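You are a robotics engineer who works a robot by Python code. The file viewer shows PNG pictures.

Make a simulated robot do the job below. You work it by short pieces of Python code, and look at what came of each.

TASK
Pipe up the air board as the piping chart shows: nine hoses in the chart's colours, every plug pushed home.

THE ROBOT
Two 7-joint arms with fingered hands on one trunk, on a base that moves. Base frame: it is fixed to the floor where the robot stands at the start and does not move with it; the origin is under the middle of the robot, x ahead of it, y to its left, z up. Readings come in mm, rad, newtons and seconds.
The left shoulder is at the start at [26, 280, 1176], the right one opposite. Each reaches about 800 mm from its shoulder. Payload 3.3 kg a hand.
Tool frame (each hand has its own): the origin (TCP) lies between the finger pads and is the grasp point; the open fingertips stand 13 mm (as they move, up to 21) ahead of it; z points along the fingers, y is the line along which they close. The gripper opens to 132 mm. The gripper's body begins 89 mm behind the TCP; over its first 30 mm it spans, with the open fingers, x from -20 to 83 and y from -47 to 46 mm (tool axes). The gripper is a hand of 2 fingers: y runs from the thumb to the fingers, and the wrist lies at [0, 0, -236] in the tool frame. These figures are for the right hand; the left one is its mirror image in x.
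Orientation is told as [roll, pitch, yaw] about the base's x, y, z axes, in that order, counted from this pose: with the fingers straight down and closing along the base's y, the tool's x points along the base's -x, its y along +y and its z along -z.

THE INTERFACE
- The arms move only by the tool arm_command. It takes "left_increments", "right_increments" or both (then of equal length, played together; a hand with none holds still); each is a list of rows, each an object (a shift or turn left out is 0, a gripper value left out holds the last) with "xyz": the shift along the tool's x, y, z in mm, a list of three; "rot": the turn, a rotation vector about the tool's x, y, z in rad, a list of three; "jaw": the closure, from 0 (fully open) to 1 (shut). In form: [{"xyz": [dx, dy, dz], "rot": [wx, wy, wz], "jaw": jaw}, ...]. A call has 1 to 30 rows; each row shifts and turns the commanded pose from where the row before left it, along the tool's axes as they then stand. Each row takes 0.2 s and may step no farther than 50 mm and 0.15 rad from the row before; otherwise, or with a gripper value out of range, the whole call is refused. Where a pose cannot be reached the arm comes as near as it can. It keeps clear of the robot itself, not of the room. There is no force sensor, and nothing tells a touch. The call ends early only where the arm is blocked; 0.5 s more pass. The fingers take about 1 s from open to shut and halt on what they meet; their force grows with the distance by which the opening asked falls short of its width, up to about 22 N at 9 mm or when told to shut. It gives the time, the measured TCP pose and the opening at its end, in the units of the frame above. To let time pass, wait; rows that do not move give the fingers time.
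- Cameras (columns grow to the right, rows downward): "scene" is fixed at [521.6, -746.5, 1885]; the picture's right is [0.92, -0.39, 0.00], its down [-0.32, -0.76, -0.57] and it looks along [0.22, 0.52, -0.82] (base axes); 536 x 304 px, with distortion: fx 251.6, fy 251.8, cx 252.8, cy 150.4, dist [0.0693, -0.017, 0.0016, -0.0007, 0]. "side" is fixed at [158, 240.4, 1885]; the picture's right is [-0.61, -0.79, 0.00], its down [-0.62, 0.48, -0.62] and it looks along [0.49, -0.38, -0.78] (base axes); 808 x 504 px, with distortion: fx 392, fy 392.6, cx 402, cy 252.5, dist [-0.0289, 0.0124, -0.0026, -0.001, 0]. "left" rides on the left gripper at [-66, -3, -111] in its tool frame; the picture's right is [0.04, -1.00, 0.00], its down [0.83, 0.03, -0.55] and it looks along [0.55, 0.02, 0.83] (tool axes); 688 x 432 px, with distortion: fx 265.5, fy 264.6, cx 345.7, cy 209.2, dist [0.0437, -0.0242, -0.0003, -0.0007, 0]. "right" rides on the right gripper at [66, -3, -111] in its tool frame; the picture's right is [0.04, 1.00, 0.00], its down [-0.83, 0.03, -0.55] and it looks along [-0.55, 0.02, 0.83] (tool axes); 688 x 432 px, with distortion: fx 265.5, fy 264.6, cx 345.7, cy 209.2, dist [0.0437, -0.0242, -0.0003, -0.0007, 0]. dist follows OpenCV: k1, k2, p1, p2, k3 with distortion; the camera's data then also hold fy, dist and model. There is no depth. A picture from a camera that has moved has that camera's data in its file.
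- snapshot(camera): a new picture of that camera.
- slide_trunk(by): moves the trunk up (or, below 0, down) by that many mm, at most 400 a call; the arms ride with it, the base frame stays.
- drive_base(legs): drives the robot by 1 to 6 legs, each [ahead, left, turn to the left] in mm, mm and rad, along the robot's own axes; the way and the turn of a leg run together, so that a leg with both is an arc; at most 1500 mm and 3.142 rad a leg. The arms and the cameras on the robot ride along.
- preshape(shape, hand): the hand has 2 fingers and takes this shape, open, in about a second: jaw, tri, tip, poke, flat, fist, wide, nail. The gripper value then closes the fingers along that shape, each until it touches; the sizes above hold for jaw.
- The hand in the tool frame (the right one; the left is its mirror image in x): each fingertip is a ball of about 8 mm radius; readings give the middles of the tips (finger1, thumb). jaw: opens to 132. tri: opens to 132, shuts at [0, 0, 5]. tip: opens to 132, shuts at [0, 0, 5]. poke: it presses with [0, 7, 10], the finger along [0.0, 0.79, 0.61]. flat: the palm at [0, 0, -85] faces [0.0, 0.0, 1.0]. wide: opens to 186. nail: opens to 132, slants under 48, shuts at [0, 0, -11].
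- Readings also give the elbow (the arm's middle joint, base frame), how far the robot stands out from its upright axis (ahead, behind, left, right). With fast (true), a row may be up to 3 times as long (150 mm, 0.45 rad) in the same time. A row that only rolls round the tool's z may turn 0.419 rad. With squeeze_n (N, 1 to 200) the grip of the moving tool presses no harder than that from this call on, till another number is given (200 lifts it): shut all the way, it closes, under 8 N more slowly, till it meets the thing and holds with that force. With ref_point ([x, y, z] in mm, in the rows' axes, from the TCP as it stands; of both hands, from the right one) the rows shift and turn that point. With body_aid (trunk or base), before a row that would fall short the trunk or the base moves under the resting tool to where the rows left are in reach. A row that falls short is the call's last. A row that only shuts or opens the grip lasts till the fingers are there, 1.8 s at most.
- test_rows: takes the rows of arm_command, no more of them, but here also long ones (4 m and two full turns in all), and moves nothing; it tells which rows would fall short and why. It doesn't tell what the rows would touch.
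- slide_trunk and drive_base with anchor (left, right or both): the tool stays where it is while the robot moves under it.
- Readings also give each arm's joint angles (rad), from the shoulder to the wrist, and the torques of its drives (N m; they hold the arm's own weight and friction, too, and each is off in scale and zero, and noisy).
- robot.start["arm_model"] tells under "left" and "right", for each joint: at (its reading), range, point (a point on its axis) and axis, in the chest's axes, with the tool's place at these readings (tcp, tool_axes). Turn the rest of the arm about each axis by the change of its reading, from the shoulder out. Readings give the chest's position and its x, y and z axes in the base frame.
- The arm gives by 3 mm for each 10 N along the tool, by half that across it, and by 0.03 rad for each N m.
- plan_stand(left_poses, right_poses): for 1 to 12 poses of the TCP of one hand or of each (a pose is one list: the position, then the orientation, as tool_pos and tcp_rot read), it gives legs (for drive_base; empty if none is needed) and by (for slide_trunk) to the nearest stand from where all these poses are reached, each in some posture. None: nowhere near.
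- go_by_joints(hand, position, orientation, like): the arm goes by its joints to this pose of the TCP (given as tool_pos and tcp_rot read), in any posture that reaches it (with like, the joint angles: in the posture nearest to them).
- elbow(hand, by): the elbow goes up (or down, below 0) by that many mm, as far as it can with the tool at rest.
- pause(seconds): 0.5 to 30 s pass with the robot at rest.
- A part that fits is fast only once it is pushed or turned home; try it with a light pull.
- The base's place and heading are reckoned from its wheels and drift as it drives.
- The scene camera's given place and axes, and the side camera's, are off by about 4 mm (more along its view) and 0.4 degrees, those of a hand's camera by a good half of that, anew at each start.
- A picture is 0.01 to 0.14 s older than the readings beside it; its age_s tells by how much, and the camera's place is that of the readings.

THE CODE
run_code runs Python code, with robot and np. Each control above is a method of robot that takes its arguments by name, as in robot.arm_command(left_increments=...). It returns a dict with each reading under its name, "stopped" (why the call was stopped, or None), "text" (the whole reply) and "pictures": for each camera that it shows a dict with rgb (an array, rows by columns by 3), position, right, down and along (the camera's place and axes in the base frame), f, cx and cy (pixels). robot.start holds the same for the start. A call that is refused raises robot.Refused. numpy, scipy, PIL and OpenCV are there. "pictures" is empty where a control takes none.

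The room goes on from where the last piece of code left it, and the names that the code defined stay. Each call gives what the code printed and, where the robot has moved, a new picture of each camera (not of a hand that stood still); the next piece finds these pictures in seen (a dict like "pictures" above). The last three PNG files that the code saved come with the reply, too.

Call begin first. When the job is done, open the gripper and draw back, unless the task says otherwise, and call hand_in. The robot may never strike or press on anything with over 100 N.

Request:
begin()

```text
The code runs in /workdir/runs/start0.
time_s: 0.0
left_tool_pos: [262.7, 108.0, 1214.0]
left_tcp_rot: [-0.001, 0.002, 0.0]
left_gripper_width: 131.9
left_shape: jaw
left_fingertips: [[0.3, 74.1, 5.5], [0.4, -74.1, 5.4]]
left_joint angles: [2.873, 0.084, -1.892, 1.588, -1.459, 1.257, -1.791]
left_joint torques: [6.22, 4.7, 0.9, -4.98, -0.03, 0.03, -0.07]
left_elbow: [122.3, 278.4, 1452.2]
right_tool_pos: [369.3, -175.8, 1206.8]
right_tcp_rot: [0.0, 0.0, 0.001]
right_gripper_width: 131.6
right_shape: jaw
right_fingertips: [[0.5, 74.5, 3.9], [0.5, -74.4, 4.6]]
right_joint angles: [2.779, -0.059, -2.454, 1.246, -1.461, 1.365, 0.777]
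right_joint torques: [11.17, 2.27, 0.36, -4.25, 0.02, -0.04, -0.03]
right_elbow: [159.2, -246.0, 1430.7]
trunk travel left (down, up): [-458.0, 303.0]
robot x, y, heading: [-0.7, 1.1, 0.001]
stands out: [419.0, 280.0, 343.0, 340.0]
chest position: [9.4, 1.3, 1176.4]
chest axes: [[0.9994, 0.0, -0.0336], [0.0, 1.0, 0.0001], [0.0336, -0.0001, 0.9994]]
at 0 s; pictures: scene, right, left, side
```

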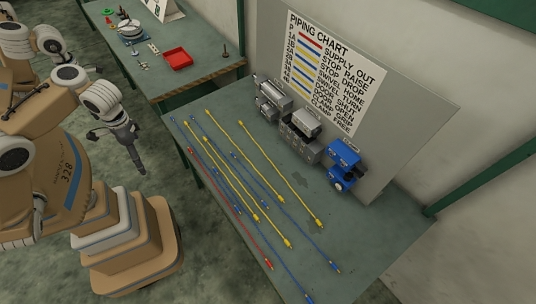

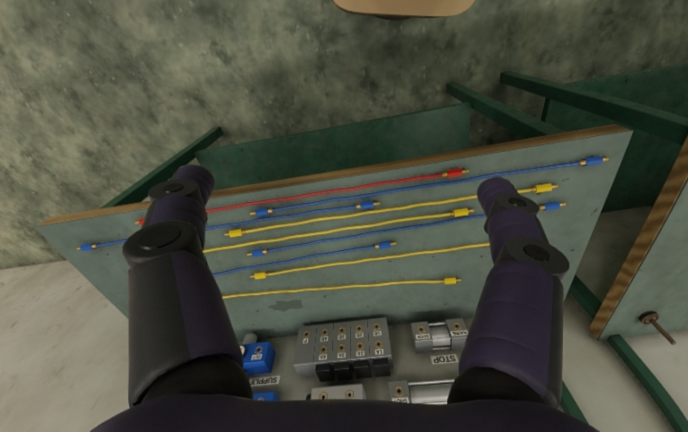

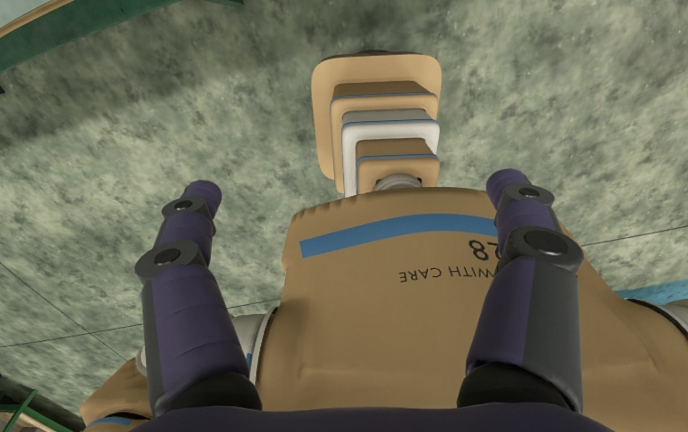

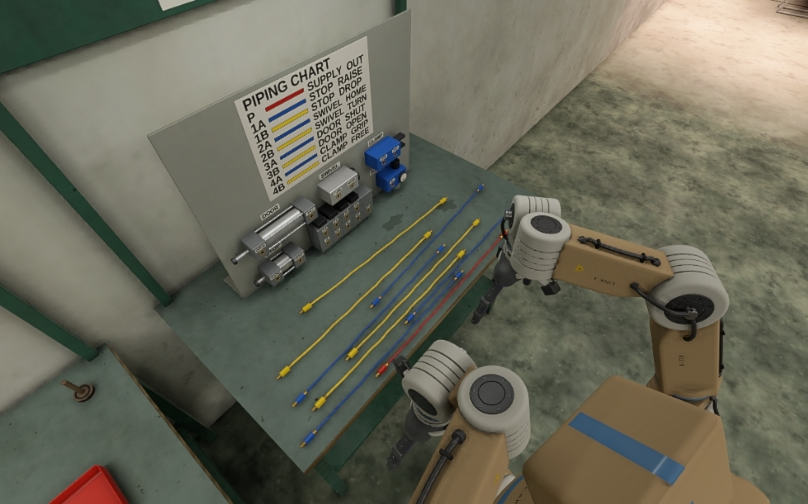

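```python
import cv2, json
from PIL import Image
print(robot.start.keys())
for k,v in robot.start['pictures'].items():
    print(k,{a:(b if a!='rgb' else b.shape) for a,b in v.items()})
print(robot.start['arm_model'])
def crop(img,box,s,name):
    im=Image.fromarray(img).crop(box); im=im.resize((int(im.width*s),int(im.height*s)),Image.BICUBIC); im.save(name); return im
P=robot.start['pictures']
crop(P['side']['rgb'],(200,20,540,300),4,'a.png')
crop(P['scene']['rgb'],(150,0,420,304),4,'b.png')
crop(P['right']['rgb'],(0,100,688,432),2,'c.png')
```

```text
dict_keys(['stopped', 'text', 'time_s', 'left_tool_pos', 'left_tcp_rot', 'left_gripper_width', 'left_shape', 'left_fingertips', 'left_joint angles', 'left_joint torques', 'left_elbow', 'right_tool_pos', 'right_tcp_rot', 'right_gripper_width', 'right_shape', 'right_fingertips', 'right_joint angles', 'right_joint torques', 'right_elbow', 'trunk travel left (down, up)', 'robot x, y, heading', 'stands out', 'chest position', 'chest axes', 'pictures', 'arm_model'])
scene {'position': array([ 521.6, -746.5, 1885. ]), 'right': array([ 0.9219, -0.3875,  0.    ]), 'down': array([-0.3192, -0.7594, -0.5669]), 'along': array([ 0.2197,  0.5226, -0.8238]), 'f': 251.6, 'cx': 252.8, 'cy': 150.4, 'fy': 251.8, 'dist': array([ 0.0693, -0.017 ,  0.0016, -0.0007,  0.    ]), 'model': 'radial', 'age_s': 0.083, 'rgb': (304, 536, 3)}
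right {'position': array([ 303.2, -178.6, 1317.5]), 'right': array([-4.140e-02,  9.992e-01,  4.000e-04]), 'down': array([0.8327, 0.0342, 0.5526]), 'along': array([ 0.5521,  0.0233, -0.8334]), 'f': 265.5, 'cx': 345.7, 'cy': 209.2, 'fy': 264.6, 'dist': array([ 0.0437, -0.0242, -0.0003, -0.0007,  0.    ]), 'model': 'radial', 'age_s': 0.038, 'rgb': (432, 688, 3)}
left {'position': array([ 329.5,  104.5, 1324.4]), 'right': array([-0.0398, -0.9992, -0.    ]), 'down': array([-0.8314,  0.0332,  0.5547]), 'along': array([-0.5543,  0.0221, -0.832 ]), 'f': 265.5, 'cx': 345.7, 'cy': 209.2, 'fy': 264.6, 'dist': array([ 0.0437, -0.0242, -0.0003, -0.0007,  0.    ]), 'model': 'radial', 'age_s': 0.022, 'rgb': (432, 688, 3)}
side {'position': array([ 158. ,  240.4, 1885. ]), 'right': array([-0.608 , -0.7939,  0.    ]), 'down': array([-0.6224,  0.4767, -0.6208]), 'along': array([ 0.4929, -0.3775, -0.784 ]), 'f': 392.0, 'cx': 402.0, 'cy': 252.5, 'fy': 392.6, 'dist': array([-0.0289,  0.0124, -0.0026, -0.001 ,  0.    ]), 'model': 'radial', 'age_s': 0.104, 'rgb': (504, 808, 3)}
{'left': {'at': [2.87264, 0.08465, -1.89229, 1.58877, -1.45979, 1.25681, -1.79088], 'range': [[-1.15192, 2.96706], [-0.40143, 2.56563], [-2.56563, 2.56563], [0.03491, 2.51327], [-1.46608, 1.46608], [-2.00713, 2.00713], [-3.00197, 3.00197]], 'point': [[16.7, 214.2, 0.9], [16.7, 280.3, 0.9], [39.6, 287.7, 84.8], [102.2, 278.1, 280.6], [173.4, 92.6, 303.3], [239.8, 107.3, 283.7], [241.7, 107.3, 228.8]], 'axis': [[0.0, -1.0, 0.0001], [-0.9648, 0.0, 0.263], [-0.2621, -0.0845, -0.9613], [0.9084, 0.3148, -0.2753], [-0.2679, -0.0675, -0.9611], [-0.2185, 0.9758, -0.0076], [-0.035, 0.0, 0.9994]], 'slides': [False, False, False, False, False, False, False], 'tcp': [248.1, 107.3, 47.5], 'tool_axes': [[-0.9994, -0.0002, -0.035], [-0.0002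, 1.0, 0.0], [0.035, 0.0, -0.9994]]}, 'right': {'at': [2.77874, -0.05917, -2.45376, 1.24704, -1.46049, 1.36572, 0.7765], 'range': [[-1.15192, 2.96706], [-0.40143, 2.56563], [-2.56563, 2.56563], [0.03491, 2.51327], [-1.46608, 1.46608], [-2.00713, 2.00713], [-3.00197, 3.00197]], 'point': [[16.7, -214.1, 0.9], [16.7, -280.2, 0.9], [47.4, -275.0, 82.5], [139.2, -245.0, 264.2], [297.7, -126.4, 293.3], [346.7, -175.8, 280.6], [348.7, -175.8, 225.6]], 'axis': [[0.0, -1.0, 0.0001], [0.9359, 0.0, -0.3523], [0.3517, 0.0592, 0.9343], [-0.6103, 0.7713, 0.1809], [0.1075, -0.1456, 0.9835], [0.713, 0.7007, 0.0258], [0.0359, 0.0002, -0.9994]], 'slides': [False, False, False, False, False, False, False], 'tcp': [355.2, -175.8, 44.4], 'tool_axes': [[-0.9994, 0.0001, -0.0359], [0.0001, 1.0, 0.0002], [0.0359, 0.0002, -0.9994]]}}
at 0 s; pictures: a.png, b.png, c.png
```

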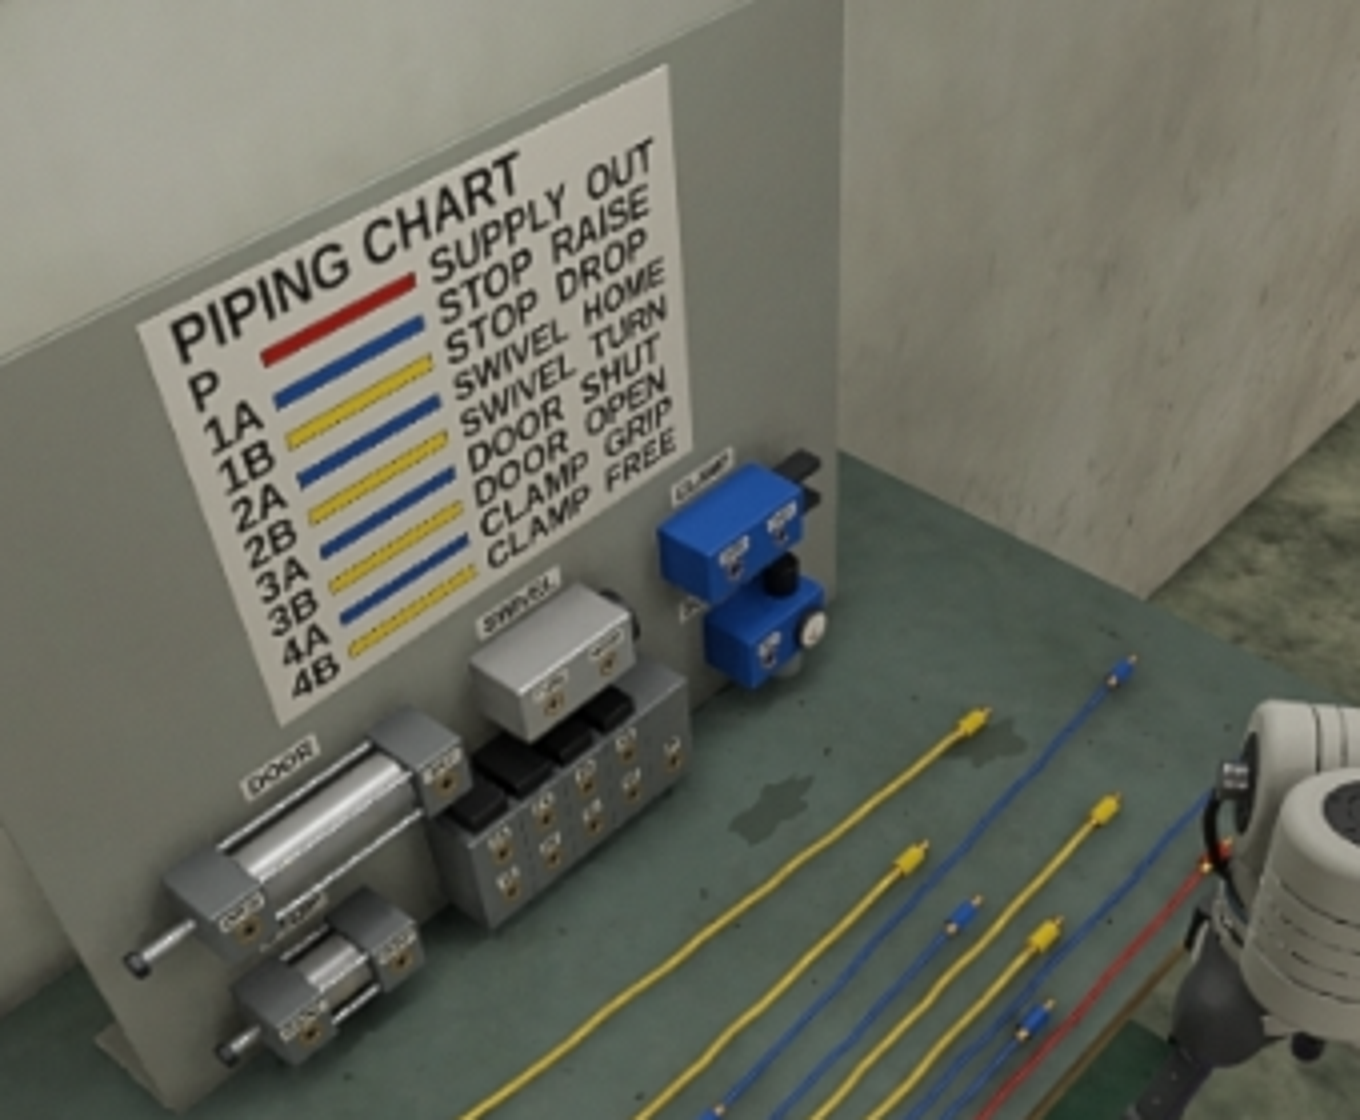

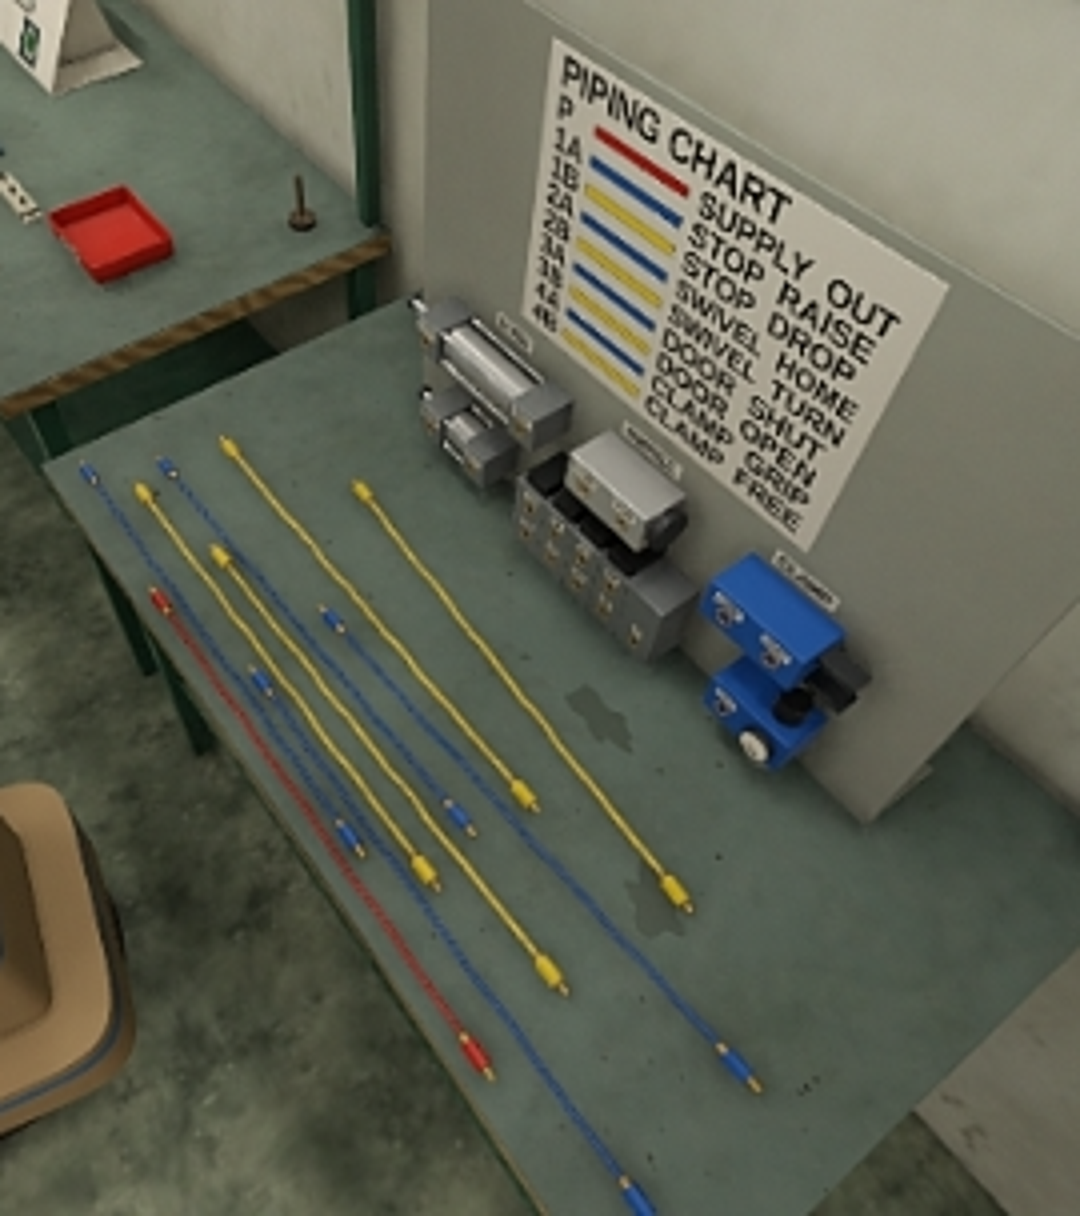

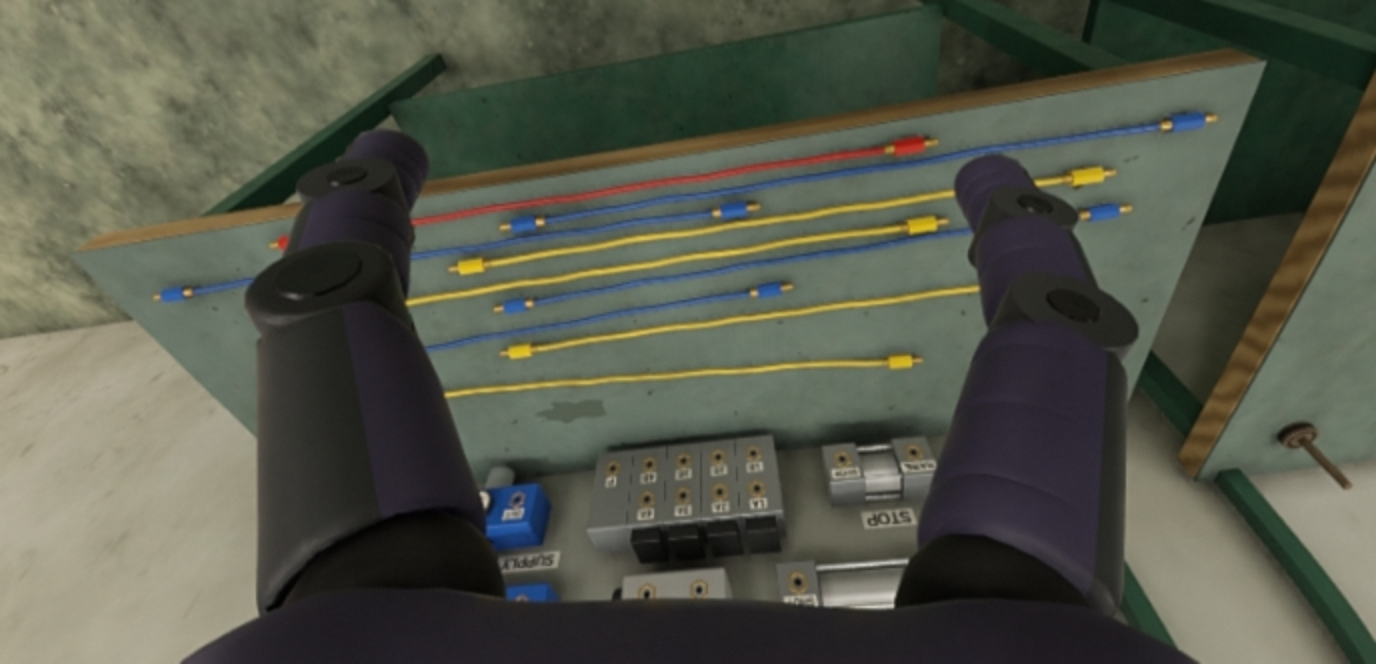

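```python
lib = r'''
import numpy as np, cv2
from PIL import Image, ImageDraw
from scipy.spatial.transform import Rotation as Rot
def Kof(c): return np.array([[c['f'],0,c['cx']],[0,c.get('fy',c['f']),c['cy']],[0,0,1.]])
def Rof(c):
    M=np.array([c['right'],c['down'],c['along']],float).T
    U,S,Vt=np.linalg.svd(M); return U@Vt
def ray(c,uv):
    p=cv2.undistortPointsIter(np.array(uv,float).reshape(-1,1,2),Kof(c),np.array(c['dist'],float),None,None,(3,50,1e-9)).reshape(-1,2)
    d=np.c_[p,np.ones(len(p))]@Rof(c).T
    d/=np.linalg.norm(d,axis=1)[:,None]
    return d[0] if np.ndim(uv)==1 else d
def proj(c,X):
    X=np.array(X,float); Xc=(X.reshape(-1,3)-c['position'])@Rof(c)
    uv,_=cv2.projectPoints(Xc,np.zeros(3),np.zeros(3),Kof(c),np.array(c['dist'],float))
    uv=uv.reshape(-1,2)
    return uv[0] if X.ndim==1 else uv
def tri(obs):
    A=np.zeros((3,3));b=np.zeros(3)
    for c,uv in obs:
        d=ray(c,uv);M=np.eye(3)-np.outer(d,d);A+=M;b+=M@c['position']
    X=np.linalg.solve(A,b)
    return X,[float(np.linalg.norm(proj(c,X)-np.array(uv))) for c,uv in obs]
def onplane(c,uv,p0,n):
    d=ray(c,uv); n=np.array(n,float)
    t=((np.array(p0)-c['position'])@n)/(d@n)
    return c['position']+(d*t if d.ndim==1 else d*t[:,None])
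def onz(c,uv,z): return onplane(c,uv,[0,0,z],[0,0,1])
def crop(img,box,s,name=None,grid=0):
    im=Image.fromarray(img).crop(box); im=im.resize((int(im.width*s),int(im.height*s)),Image.BICUBIC)
    if grid:
        d=ImageDraw.Draw(im)
        for x in range(int(np.ceil(box[0]/grid)*grid),box[2],grid):
            X=(x+.5-box[0])*s; d.line([X,0,X,8],fill=(255,0,255)); d.text((X+2,8),str(x),fill=(255,0,255))
        for y in range(int(np.ceil(box[1]/grid)*grid),box[3],grid):
            Y=(y+.5-box[1])*s; d.line([0,Y,8,Y],fill=(255,0,255)); d.text((10,Y-5),str(y),fill=(255,0,255))
    if name: im.save(name)
    return im
R0=np.diag([-1.,1.,-1.])
def rpy2R(rpy): return Rot.from_euler('xyz',rpy).as_matrix()@R0
def R2rpy(R): return Rot.from_matrix(R@R0.T).as_euler('xyz')
np.set_printoptions(precision=2,suppress=True,linewidth=160)
'''
open('lib.py','w').write(lib); exec(lib)
P=robot.start['pictures']
def cs(x,y): return (200+x/4-.5,20+y/4-.5)   # side crop
def cb(x,y): return (150+x/4-.5,y/4-.5)
def cc(x,y): return (x/2-.5,100+y/2-.5)
pts={'P':(cs(674,761),cb(636,638),cc(613,468)),
'1A':(cs(502,853),cb(530,508),cc(757,487)),
'1B':(cs(511,888),cb(527,533),cc(753,453)),
'OUT':(cs(769,657),cb(722,709),cc(517,499)),
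'DROP':(cs(401,961),None,cc(841,458)),
'y_far_R':(cs(974,722),cb(675,890),None),
'y_far_L':((305.5,308.5),cb(362,492),cc(901,361)),
'y2_R':(cs(911,857),cb(524,795),cc(519,351)),
'bl_R':(cs(963,915),cb(458,817),cc(513,305)),
'b_L':((307.5,439),cb(90,474),cc(1188,122)),
'red_L':((382,370),cb(161,602),cc(908,146)),
}
for k,v in pts.items():
    obs=[(P[c],u) for c,u in zip(['side','scene','right'],v) if u is not None]
    print(k,*tri(obs))
```

```text
P [1009.58 -260.18  888.31] [0.3917270304460644, 0.10296988662057487, 0.39905037160366796]
1A [963.76 -68.38 937.26] [1.0985717706594902, 0.5669855282783572, 0.36554557867881843]
1B [964.46 -69.48 890.46] [1.41496755651431, 0.7094726333773563, 0.5469006329268337]
OUT [1037.28 -388.18  918.1 ] [1.0498377094725302, 0.7474945245463074, 0.5331953723743259]
DROP [944.65  42.62 906.11] [0.27519415983686835, 0.336328481950205]
y_far_R [ 906.71 -527.45  858.45] [0.4086869140106988, 0.371756545701828]
y_far_L [807.76 104.35 856.48] [1.1917007592568287, 0.983795899977584, 1.094826758369321]
y2_R [ 812.43 -373.24  857.51] [0.9815333155557012, 0.849790818344942, 0.732260352815813]
bl_R [ 735.98 -368.52  857.05] [1.1638398556620533, 0.943101582725193, 0.12429024520169163]
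b_L [480.76 280.68 853.96] [1.38111297625695, 1.3111533636191746, 2.268044225063933]
red_L [513.52  33.72 855.71] [0.7971271519554636, 1.0572067765421906, 1.701223848737137]
at 0 s; pictures: none, as the robot has not moved
```

```python
th=0.232
n=np.array([np.cos(th),np.sin(th),0]);u=np.array([-np.sin(th),np.cos(th),0]);ez=np.array([0,0,1.])
B=np.array([n,u,ez]).T
def topview(c,z,nr=(400,1100),ur=(-950,350),s=1.0,name=None,Bm=None):
    Bm=B if Bm is None else Bm
    nn=np.arange(nr[1],nr[0],-1/s);uu=np.arange(ur[1],ur[0],-1/s)
    U,N=np.meshgrid(uu,nn)
    X=np.stack([N,U,np.full_like(N,z)],-1).reshape(-1,3)@Bm.T
    Xc=(X-c['position'])@Rof(c)
    x=Xc[:,0]/Xc[:,2];y=Xc[:,1]/Xc[:,2];r2=x*x+y*y;k1,k2,p1,p2,k3=c['dist']
    f=1+k1*r2+k2*r2*r2
    xd=x*f+2*p1*x*y+p2*(r2+2*x*x);yd=y*f+p1*(r2+2*y*y)+2*p2*x*y
    mx=xd*c['f']+c['cx'];my=yd*c['fy']+c['cy']
    bad=(Xc[:,2]<=0)|(r2>3.2);mx[bad]=-10
    im=cv2.remap(c['rgb'],mx.reshape(U.shape).astype('f'),my.reshape(U.shape).astype('f'),cv2.INTER_CUBIC)
    im=Image.fromarray(im);d=ImageDraw.Draw(im)
    g=100 if s<2 else 20
    for v in range(int(np.ceil(ur[0]/g)*g),int(ur[1]),g):
        X_=(ur[1]-v)*s;d.line([X_,0,X_,10],fill=(255,0,255));d.text((X_+2,10),str(v),fill=(255,0,255))
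    for v in range(int(np.ceil(nr[0]/g)*g),int(nr[1]),g):
        Y=(nr[1]-v)*s;d.line([0,Y,10,Y],fill=(255,0,255));d.text((12,Y-5),str(v),fill=(255,0,255))
    if name: im.save(name)
    return im
topview(P['side'],856,nr=(400,1200),ur=(-1050,350),name='a.png');topview(P['scene'],856,nr=(400,1200),ur=(-1050,350),name='b.png');topview(P['right'],856,nr=(400,1200),ur=(-1050,350),name='c.png')
for k,v in pts.items():
    obs=[(P[c],u_) for c,u_ in zip(['side','scene','right'],v) if u_ is not None]
    print(k,tri(obs)[0]@B)
```

```text
P [ 922.72 -485.33  888.31]
1A [ 922.21 -288.14  937.26]
1B [ 922.64 -289.37  890.46]
OUT [ 920.24 -616.27  918.1 ]
DROP [ 929.14 -175.72  906.11]
y_far_R [ 761.15 -721.79  858.45]
y_far_L [810.12 -84.17 856.48]
y2_R [ 704.85 -550.03  857.51]
bl_R [ 631.53 -527.86  857.05]
b_L [532.41 162.62 853.96]
red_L [507.52 -85.26 855.71]
at 0 s; pictures: a.png, b.png, c.png
```

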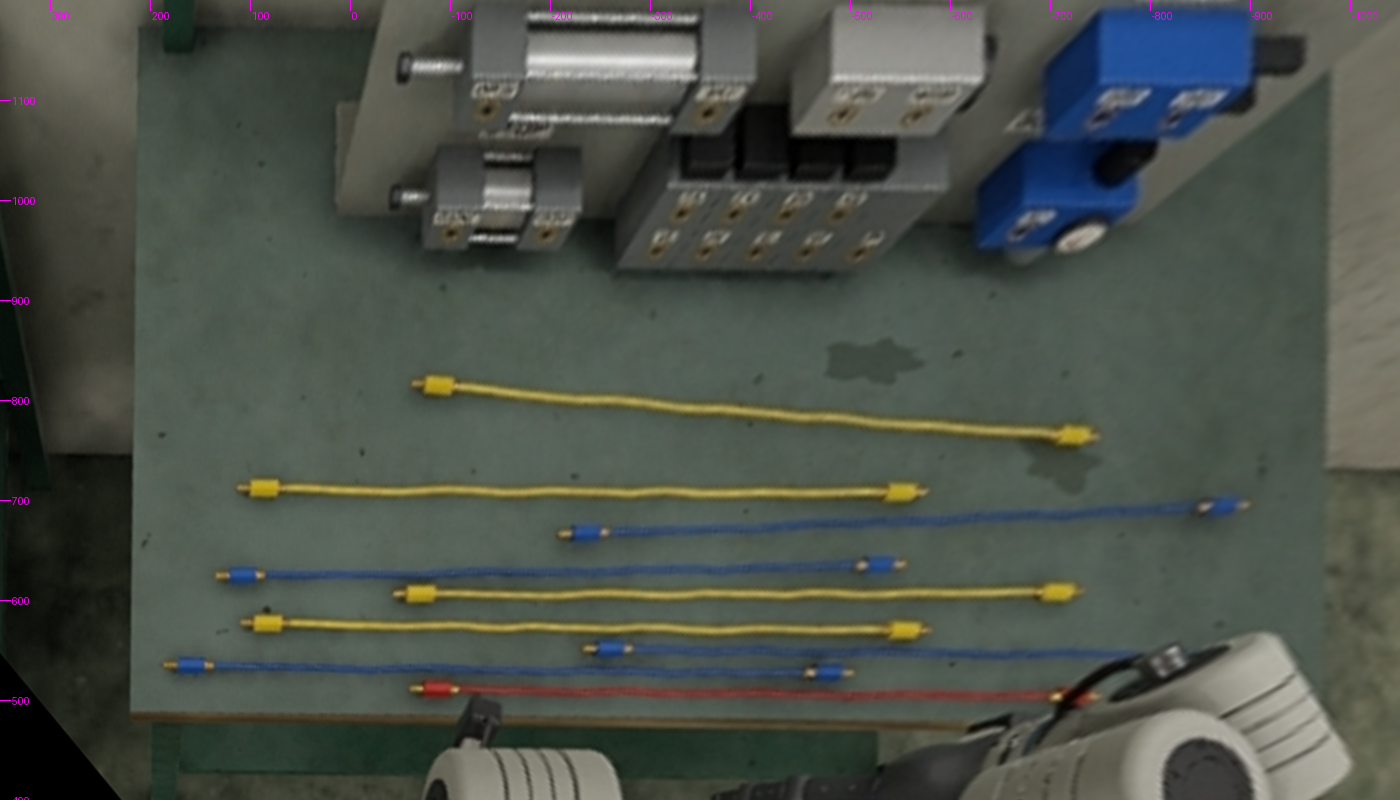

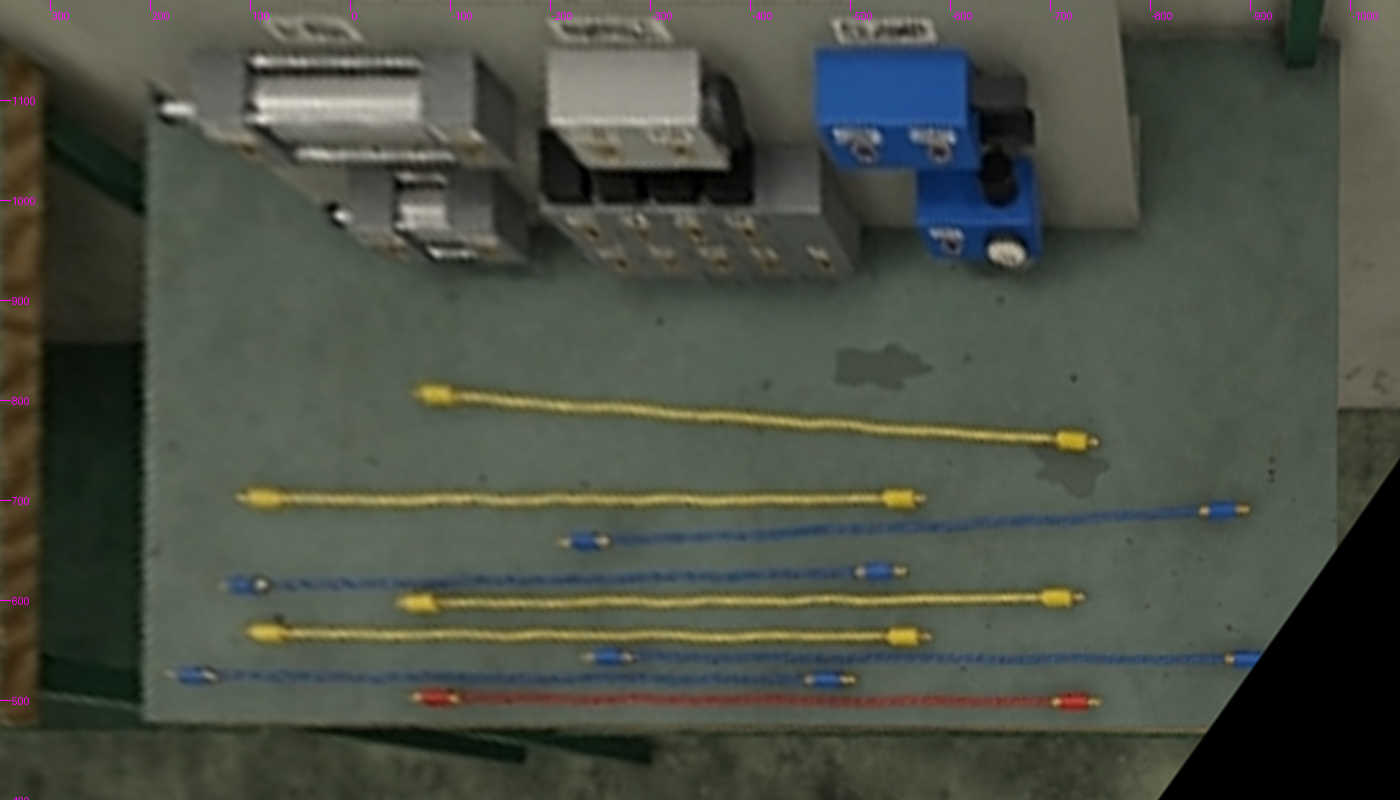

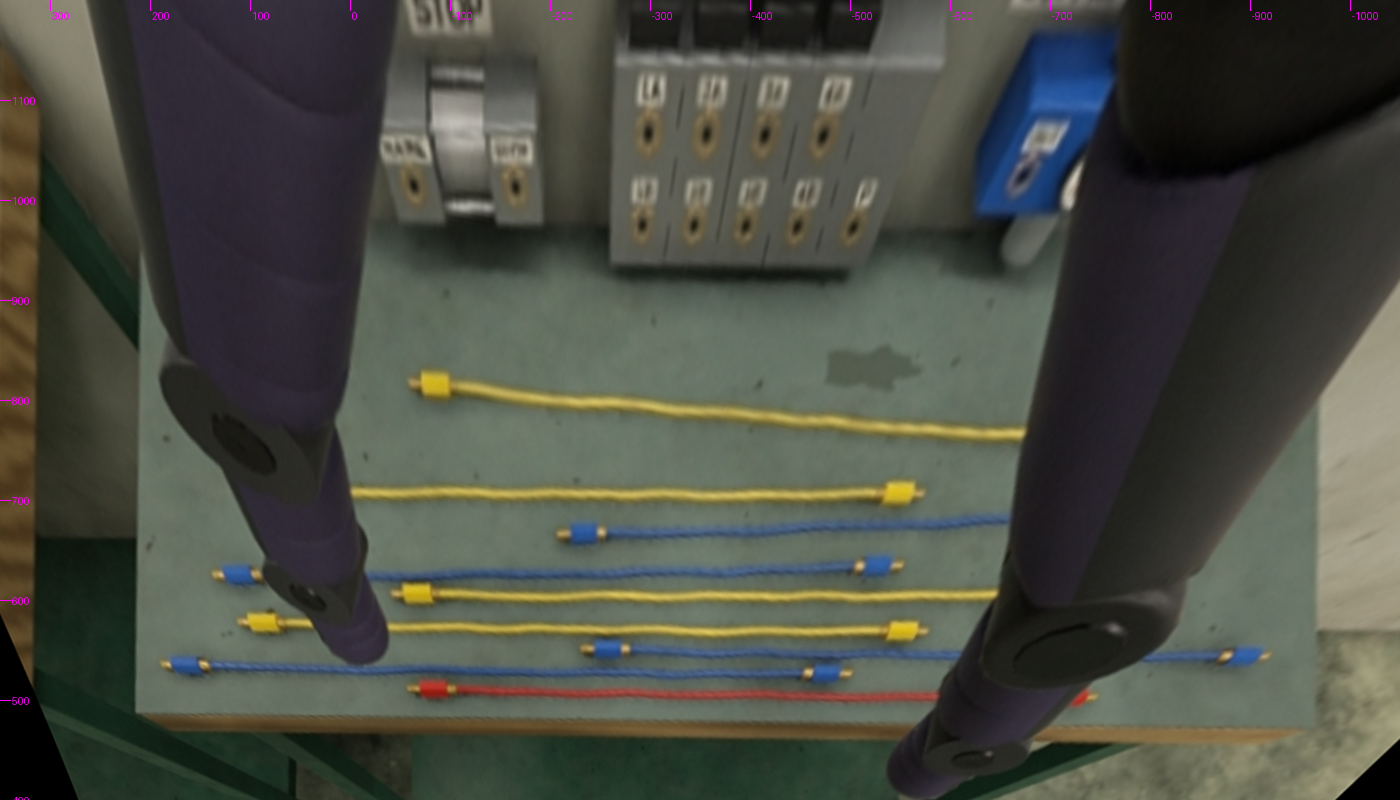

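```python
crop(P['scene']['rgb'],(40,90,300,304),4,'a.png',20)
crop(P['side']['rgb'],(250,280,560,504),4,'b.png',20)
crop(P['right']['rgb'],(100,0,688,230),2.4,'c.png',20)
```

```text
at 0 s; pictures: a.png, b.png, c.png
```

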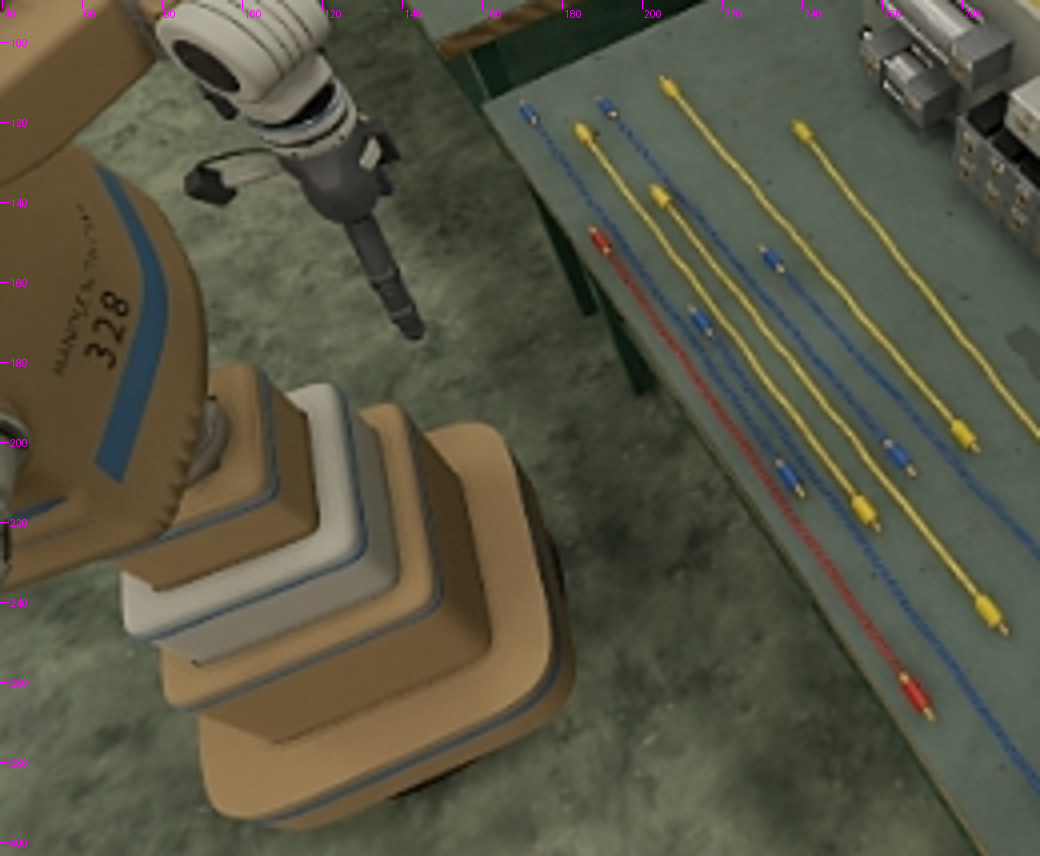

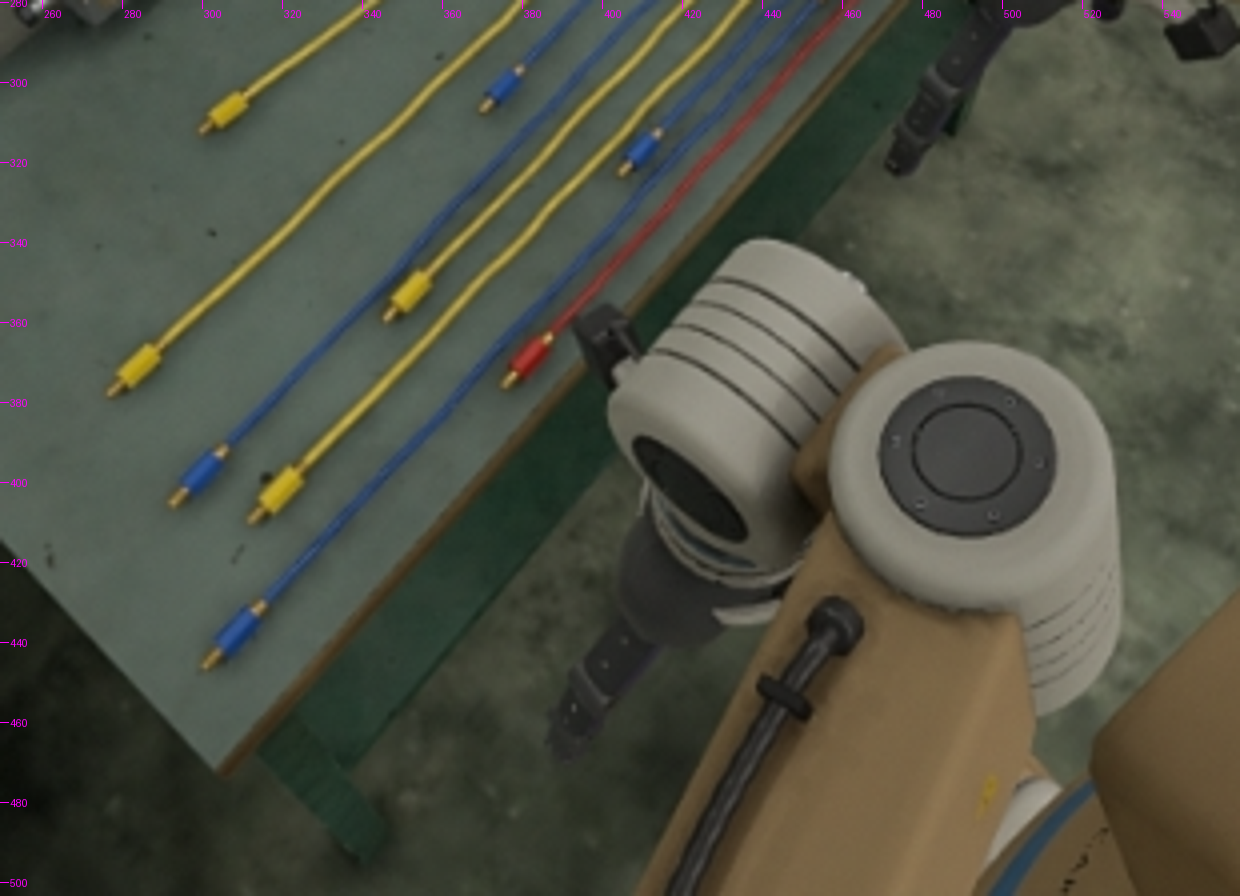

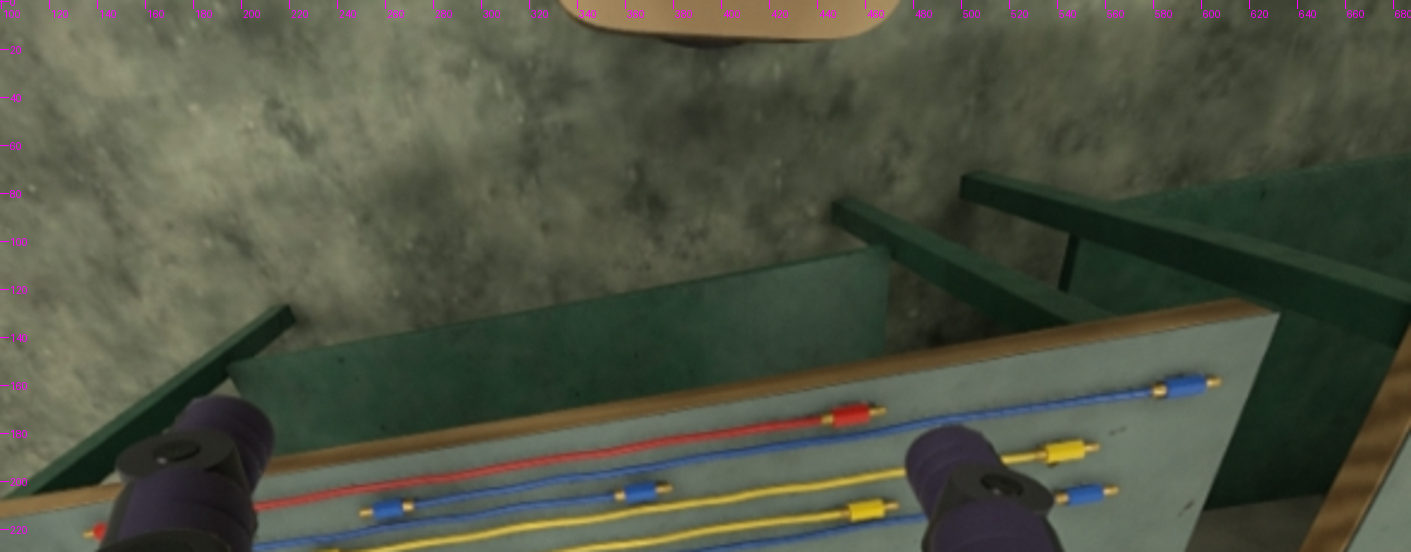

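```python
print('leg',onz(P['right'],(448,84),0)@B, onz(P['right'],(219,128),0)@B, onz(P['side'],(341,495),0)@B)
X,e=tri([(P['right'],(469,102)),(P['side'],(335,471))]);print('shelf',X@B,e, onz(P['right'],(195,152),X[2])@B)
for z in (150,200,250,300): print(z,onz(P['right'],(400,16),z),onz(P['scene'],(177,250),z),onz(P['left'],(380,55),z))
lib2=r'''
from scipy.optimize import least_squares
AM=robot.start['arm_model']
def rotm(a,t):
    a=np.array(a,float);a=a/np.linalg.norm(a);K=np.array([[0,-a[2],a[1]],[a[2],0,-a[0]],[-a[1],a[0],0]])
    return np.eye(3)+np.sin(t)*K+(1-np.cos(t))*K@K
def fk(h,q,full=False):
    m=AM[h];R=np.eye(3);t=np.zeros(3);ps=[];ax=[]
    for i in range(7):
        p=np.array(m['point'][i]);ps.append(R@p+t);ax.append(R@np.array(m['axis'][i]))
        Ri=rotm(m['axis'][i],q[i]-m['at'][i]);ti=p-Ri@p
        t=R@ti+t;R=R@Ri
    P_=R@np.array(m['tcp'])+t;RR=R@np.array(m['tool_axes']).T
    return (P_,RR,np.array(ps),np.array(ax)) if full else (P_,RR)
def ik(h,p,R,q0,it=60,marg=0.05):
    rg=np.array(AM[h]['range']);lo=rg[:,0]+marg;hi=rg[:,1]-marg;q=np.clip(np.array(q0,float),lo,hi)
    for k in range(it):
        P_,RR,ps,ax=fk(h,q,True)
        e=np.r_[(p-P_)/200,Rot.from_matrix(R@RR.T).as_rotvec()]
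        if np.linalg.norm(e)<1e-3:break
        J=np.r_[np.cross(ax,P_-ps).T/200,ax.T]
        free=np.ones(7,bool)
        for _ in range(3):
            Jf=J*free;dq=Jf.T@np.linalg.solve(Jf@Jf.T+2e-3*np.eye(6),e)
            bad=((q<=lo+1e-9)&(dq<0))|((q>=hi-1e-9)&(dq>0))
            if not bad.any():break
            free&=~bad
        dq*=min(1,0.4/np.abs(dq).max());q=np.clip(q+dq,lo,hi)
    return q,np.linalg.norm(e)
'''
open('lib2.py','w').write(lib2);exec(lib2)
for h in ('left','right'):
    p,R,ps,ax=fk(h,np.array([0,0,0,0.035,0,0,0]),True);print(h,p,R,ps,ax,sep='\n')
```

```text
leg [534.64 171.12   0.  ] [ 524.3  -926.67    0.  ] [536.24 196.51   0.  ]
shelf [553.37 156.87 286.13] [1.069193186654306, 1.0254623357998536] [ 538.19 -915.86  286.13]
150 [251.98  11.23 150.  ] [ 227.12 -177.67  150.  ] [246.96 -22.74 150.  ]
200 [254.18   3.1  200.  ] [ 235.6  -194.06  200.  ] [250.48 -17.32 200.  ]
250 [256.37  -5.03 250.  ] [ 244.09 -210.45  250.  ] [253.99 -11.91 250.  ]
300 [258.56 -13.16 300.  ] [ 252.58 -226.85  300.  ] [257.5   -6.49 300.  ]
left
[  36.64  280.17 -795.94]
[[ 0.    1.    0.04]
 [ 1.   -0.   -0.  ]
 [-0.    0.04 -1.  ]]
[[  16.7   214.2     0.9 ]
 [  16.7   280.3     0.89]
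 [  16.92  280.3   -86.4 ]
 [  45.83  280.32 -290.14]
 [  24.96  280.25 -489.04]
 [  27.69  280.25 -559.76]
 [  29.78  280.24 -614.65]]
[[ 0.   -1.    0.  ]
 [ 1.   -0.    0.  ]
 [-0.    0.    1.  ]
 [ 0.   -1.    0.  ]
 [ 1.    0.    0.04]
 [ 0.   -1.    0.  ]
 [-0.04  0.    1.  ]]
right
[  36.47 -280.19 -796.02]
[[ 0.    1.    0.04]
 [ 1.   -0.    0.  ]
 [ 0.    0.04 -1.  ]]
[[  16.7  -214.1     0.9 ]
 [  16.7  -280.2     0.91]
 [  16.96 -280.18  -86.43]
 [  45.86 -280.19 -290.16]
 [  24.96 -280.21 -489.15]
 [  27.66 -280.21 -559.83]
 [  29.7  -280.21 -614.83]]
[[ 0.   -1.    0.  ]
 [-1.    0.   -0.  ]
 [ 0.   -0.   -1.  ]
 [-0.   -1.    0.  ]
 [-1.    0.   -0.04]
 [-0.   -1.   -0.  ]
 [ 0.04  0.   -1.  ]]
at 0 s; pictures: none, as the robot has not moved
```

```python
r=robot.drive_base(legs=[[0,0,0.225],[0,-380,0],[215,0,0]])
print(r['text'])
```

```text
time_s: 5.3
left_tool_pos: [528.5, -159.1, 1214.2]
left_tcp_rot: [0.0, 0.005, 0.228]
left_gripper_width: 131.9
left_shape: jaw
left_fingertips: [[0.3, 74.1, 5.5], [0.4, -74.1, 5.4]]
left_joint angles: [2.873, 0.082, -1.897, 1.585, -1.459, 1.26, -1.796]
left_joint torques: [6.8, 5.2, 1.4, -4.26, -0.11, 0.04, 0.0]
left_elbow: [353.7, -25.9, 1453.5]
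right_tool_pos: [695.6, -410.8, 1206.9]
right_tcp_rot: [0.001, 0.002, 0.229]
right_gripper_width: 131.6
right_shape: jaw
right_fingertips: [[0.5, 74.5, 3.9], [0.5, -74.4, 4.6]]
right_joint angles: [2.779, -0.061, -2.459, 1.246, -1.459, 1.37, 0.775]
right_joint torques: [11.92, 2.5, 0.77, -4.21, -0.08, -0.09, 0.0]
right_elbow: [506.0, -524.6, 1432.7]
trunk travel left (down, up): [-458.0, 303.0]
robot x, y, heading: [297.0, -320.6, 0.23]
stands out: [420.0, 304.0, 343.0, 340.0]
chest position: [305.2, -321.1, 1176.4]
chest axes: [[0.9736, 0.2258, -0.034], [-0.226, 0.9741, 0.0001], [0.0332, 0.0076, 0.9994]]
at 5 s; pictures: scene, right, left, side
```

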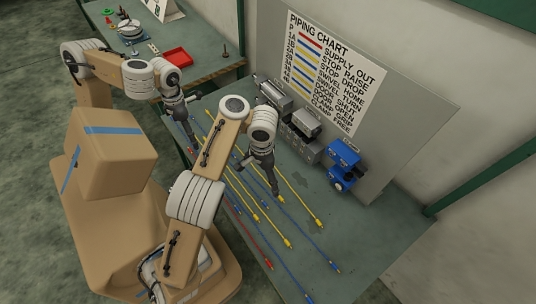

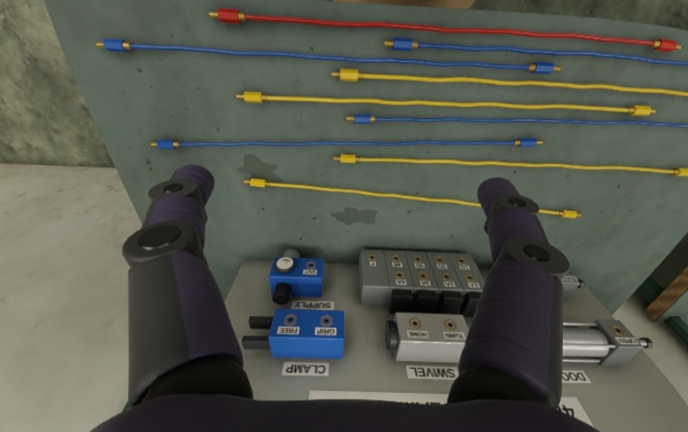

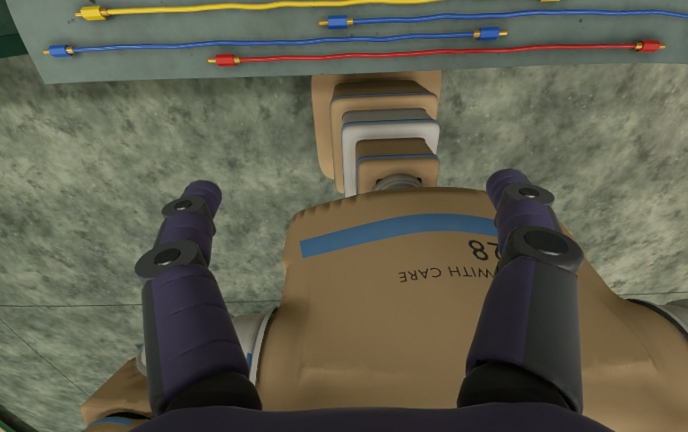

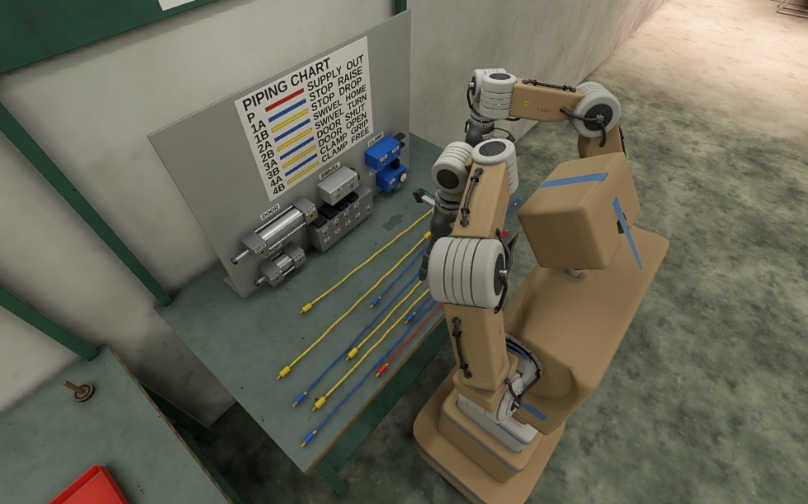

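```python
S=r
def toolR(h,yaw,alpha,top=True):
    # in work frame; yaw = direction of plug from +n, alpha = tilt from vertical
    d=np.array([np.cos(yaw),np.sin(yaw),0]);z=d*np.sin(alpha)-ez*np.cos(alpha);c=d*np.cos(alpha)+ez*np.sin(alpha)
    x=c if (h=='right')==top else -c
    return np.array([x,np.cross(z,x),z]).T
def chest(S):
    M=np.array(S['chest axes']).T;U,_,Vt=np.linalg.svd(M);return np.array(S['chest position']),U@Vt
rng=np.random.default_rng(0)
def margin(h,q):
    rg=np.array(AM[h]['range']);return np.minimum(q-rg[:,0],rg[:,1]-q).min()
def sols(h,pW,RW,dz=0,dn=0,du=0,N=8):
    cp,cR=chest(S);p=cR.T@(B@(np.array(pW,float)-[dn,du,dz])-cp);R=cR.T@B@RW
    rg=np.array(AM[h]['range']);out=[]
    for i in range(N):
        q,e=ik(h,p,R,rng.uniform(rg[:,0],rg[:,1]),it=40)
        if e<5e-3: out.append(q)
    return out
import time
t=time.time()
for top in (True,):
  for al in (45,60):
    for dz in (0,100):
      for h in ('left',):
        s=''
        for nm,p,yaw in [('RAISE',(905,-75,906),0),('1B',(905,-289,890),0),('P',(905,-485,890),0),('OPEN',(905,-60,1020),0),('TURN',(905,-360,1040),0),('pkL',(530,165,856),90),('pkL2',(810,-85,856),90),('pkL3',(550,-260,856),90),('pkR',(530,-480,856),-90),('pkR2',(705,-550,856),-90)]:
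            o=sols(h,p,toolR(h,np.radians(yaw),np.radians(al),top),dz)
            s+=f'{nm}:{len(o)} '
        print(top,al,dz,h,s)
print(time.time()-t)
```

```text
<string>:28: RuntimeWarning: divide by zero encountered in scalar divide
True 45 0 left RAISE:4 1B:1 P:0 OPEN:4 TURN:0 pkL:0 pkL2:0 pkL3:0 pkR:1 pkR2:0 
True 45 100 left RAISE:6 1B:0 P:0 OPEN:6 TURN:0 pkL:4 pkL2:0 pkL3:0 pkR:0 pkR2:0 
True 60 0 left RAISE:4 1B:6 P:0 OPEN:6 TURN:4 pkL:2 pkL2:0 pkL3:0 pkR:1 pkR2:3 
True 60 100 left RAISE:5 1B:0 P:0 OPEN:6 TURN:4 pkL:4 pkL2:0 pkL3:0 pkR:2 pkR2:0 
11.876075983047485
at 5 s; pictures: none, as the robot has not moved
```

```python
import warnings;warnings.filterwarnings('ignore')
def solsR(h,p,R,dz=0,N=6,seeds=[]):
    # robot coords, chest upright-ish
    cR=Rot.from_euler('y',0.0336).as_matrix();cp=np.array([9.4,0,1176.4+dz])
    p=cR.T@(np.array(p,float)-cp);R=cR.T@R
    rg=np.array(AM[h]['range']);out=[]
    for i in range(N+len(seeds)):
        q0=seeds[i] if i<len(seeds) else rng.uniform(rg[:,0],rg[:,1])
        q,e=ik(h,p,R,q0,it=40)
        if e<5e-3: return q
    return None
t=time.time()
ys=list(range(-200,651,100))
for top in (True,False):
 for al in ((45,60) if top else (35,)):
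  for dz in (0,100):
    print('top',top,'alpha',al,'dz',dz,ys)
    for nm,x,z,yaw in [('insLow',680,890,0),('insUp',680,1030,0),('pkR near',300,856,-90),('pkR far',560,856,-90),('pkL near',300,856,90),('pkL far',560,856,90)]:
        s='';last=[]
        for y in ys:
            q=solsR('left',(x,y,z),toolR('left',np.radians(yaw),np.radians(al),top),dz,N=4,seeds=last)
            if q is not None: last=[q]
            s+=' # ' if q is not None else ' . '
        print('  %-9s'%nm,s)
print(time.time()-t)
```

```text
top True alpha 45 dz 0 [-200, -100, 0, 100, 200, 300, 400, 500, 600]
  insLow     .  .  .  #  #  #  #  #  . 
  insUp      .  .  .  #  #  #  #  #  . 
  pkR near   #  #  .  #  #  #  #  #  . 
  pkR far    .  .  .  #  #  .  .  .  . 
  pkL near   .  .  .  .  .  .  #  .  # 
  pkL far    .  .  .  .  .  .  #  #  . 
top True alpha 45 dz 100 [-200, -100, 0, 100, 200, 300, 400, 500, 600]
  insLow     .  .  .  #  #  #  #  .  . 
  insUp      .  .  .  #  #  #  #  #  . 
  pkR near   #  #  #  #  #  #  #  #  . 
  pkR far    .  .  .  .  .  .  .  .  . 
  pkL near   .  .  .  .  .  .  .  .  # 
  pkL far    .  .  .  .  .  .  .  .  . 
top True alpha 60 dz 0 [-200, -100, 0, 100, 200, 300, 400, 500, 600]
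  insLow     .  .  #  #  #  #  #  #  . 
  insUp      .  .  #  #  #  #  #  #  # 
  pkR near   #  .  #  #  #  #  #  #  . 
  pkR far    .  .  .  .  .  .  .  .  . 
  pkL near   .  .  .  .  .  .  .  .  # 
  pkL far    .  .  .  .  .  .  .  .  . 
top True alpha 60 dz 100 [-200, -100, 0, 100, 200, 300, 400, 500, 600]
  insLow     .  .  .  #  #  #  #  .  . 
  insUp      .  .  #  #  #  #  #  #  . 
  pkR near   #  #  #  #  #  #  #  .  . 
  pkR far    .  .  .  .  .  .  .  .  . 
  pkL near   .  .  .  .  .  .  .  .  # 
  pkL far    .  .  .  .  .  .  .  .  . 
top False alpha 35 dz 0 [-200, -100, 0, 100, 200, 300, 400, 500, 600]
  insLow     .  .  .  #  #  #  #  .  . 
  insUp      .  .  .  #  #  #  #  .  . 
  pkR near   #  #  #  #  #  #  #  #  # 
  pkR far    .  .  .  #  #  .  .  .  . 
  pkL near   .  .  .  .  .  .  .  #  # 
  pkL far    .  .  .  .  .  #  #  #  . 
top False alpha 35 dz 100 [-200, -100, 0, 100, 200, 300, 400, 500, 600]
  insLow     .  .  .  .  #  #  .  .  . 
  insUp      .  .  .  #  #  #  #  .  . 
  pkR near   #  #  #  #  #  #  #  #  . 
  pkR far    .  .  .  .  .  .  .  .  . 
  pkL near   .  .  .  .  .  #  .  #  # 
  pkL far    .  .  .  .  .  .  .  .  . 
38.57210350036621
at 5 s; pictures: none, as the robot has not moved
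```

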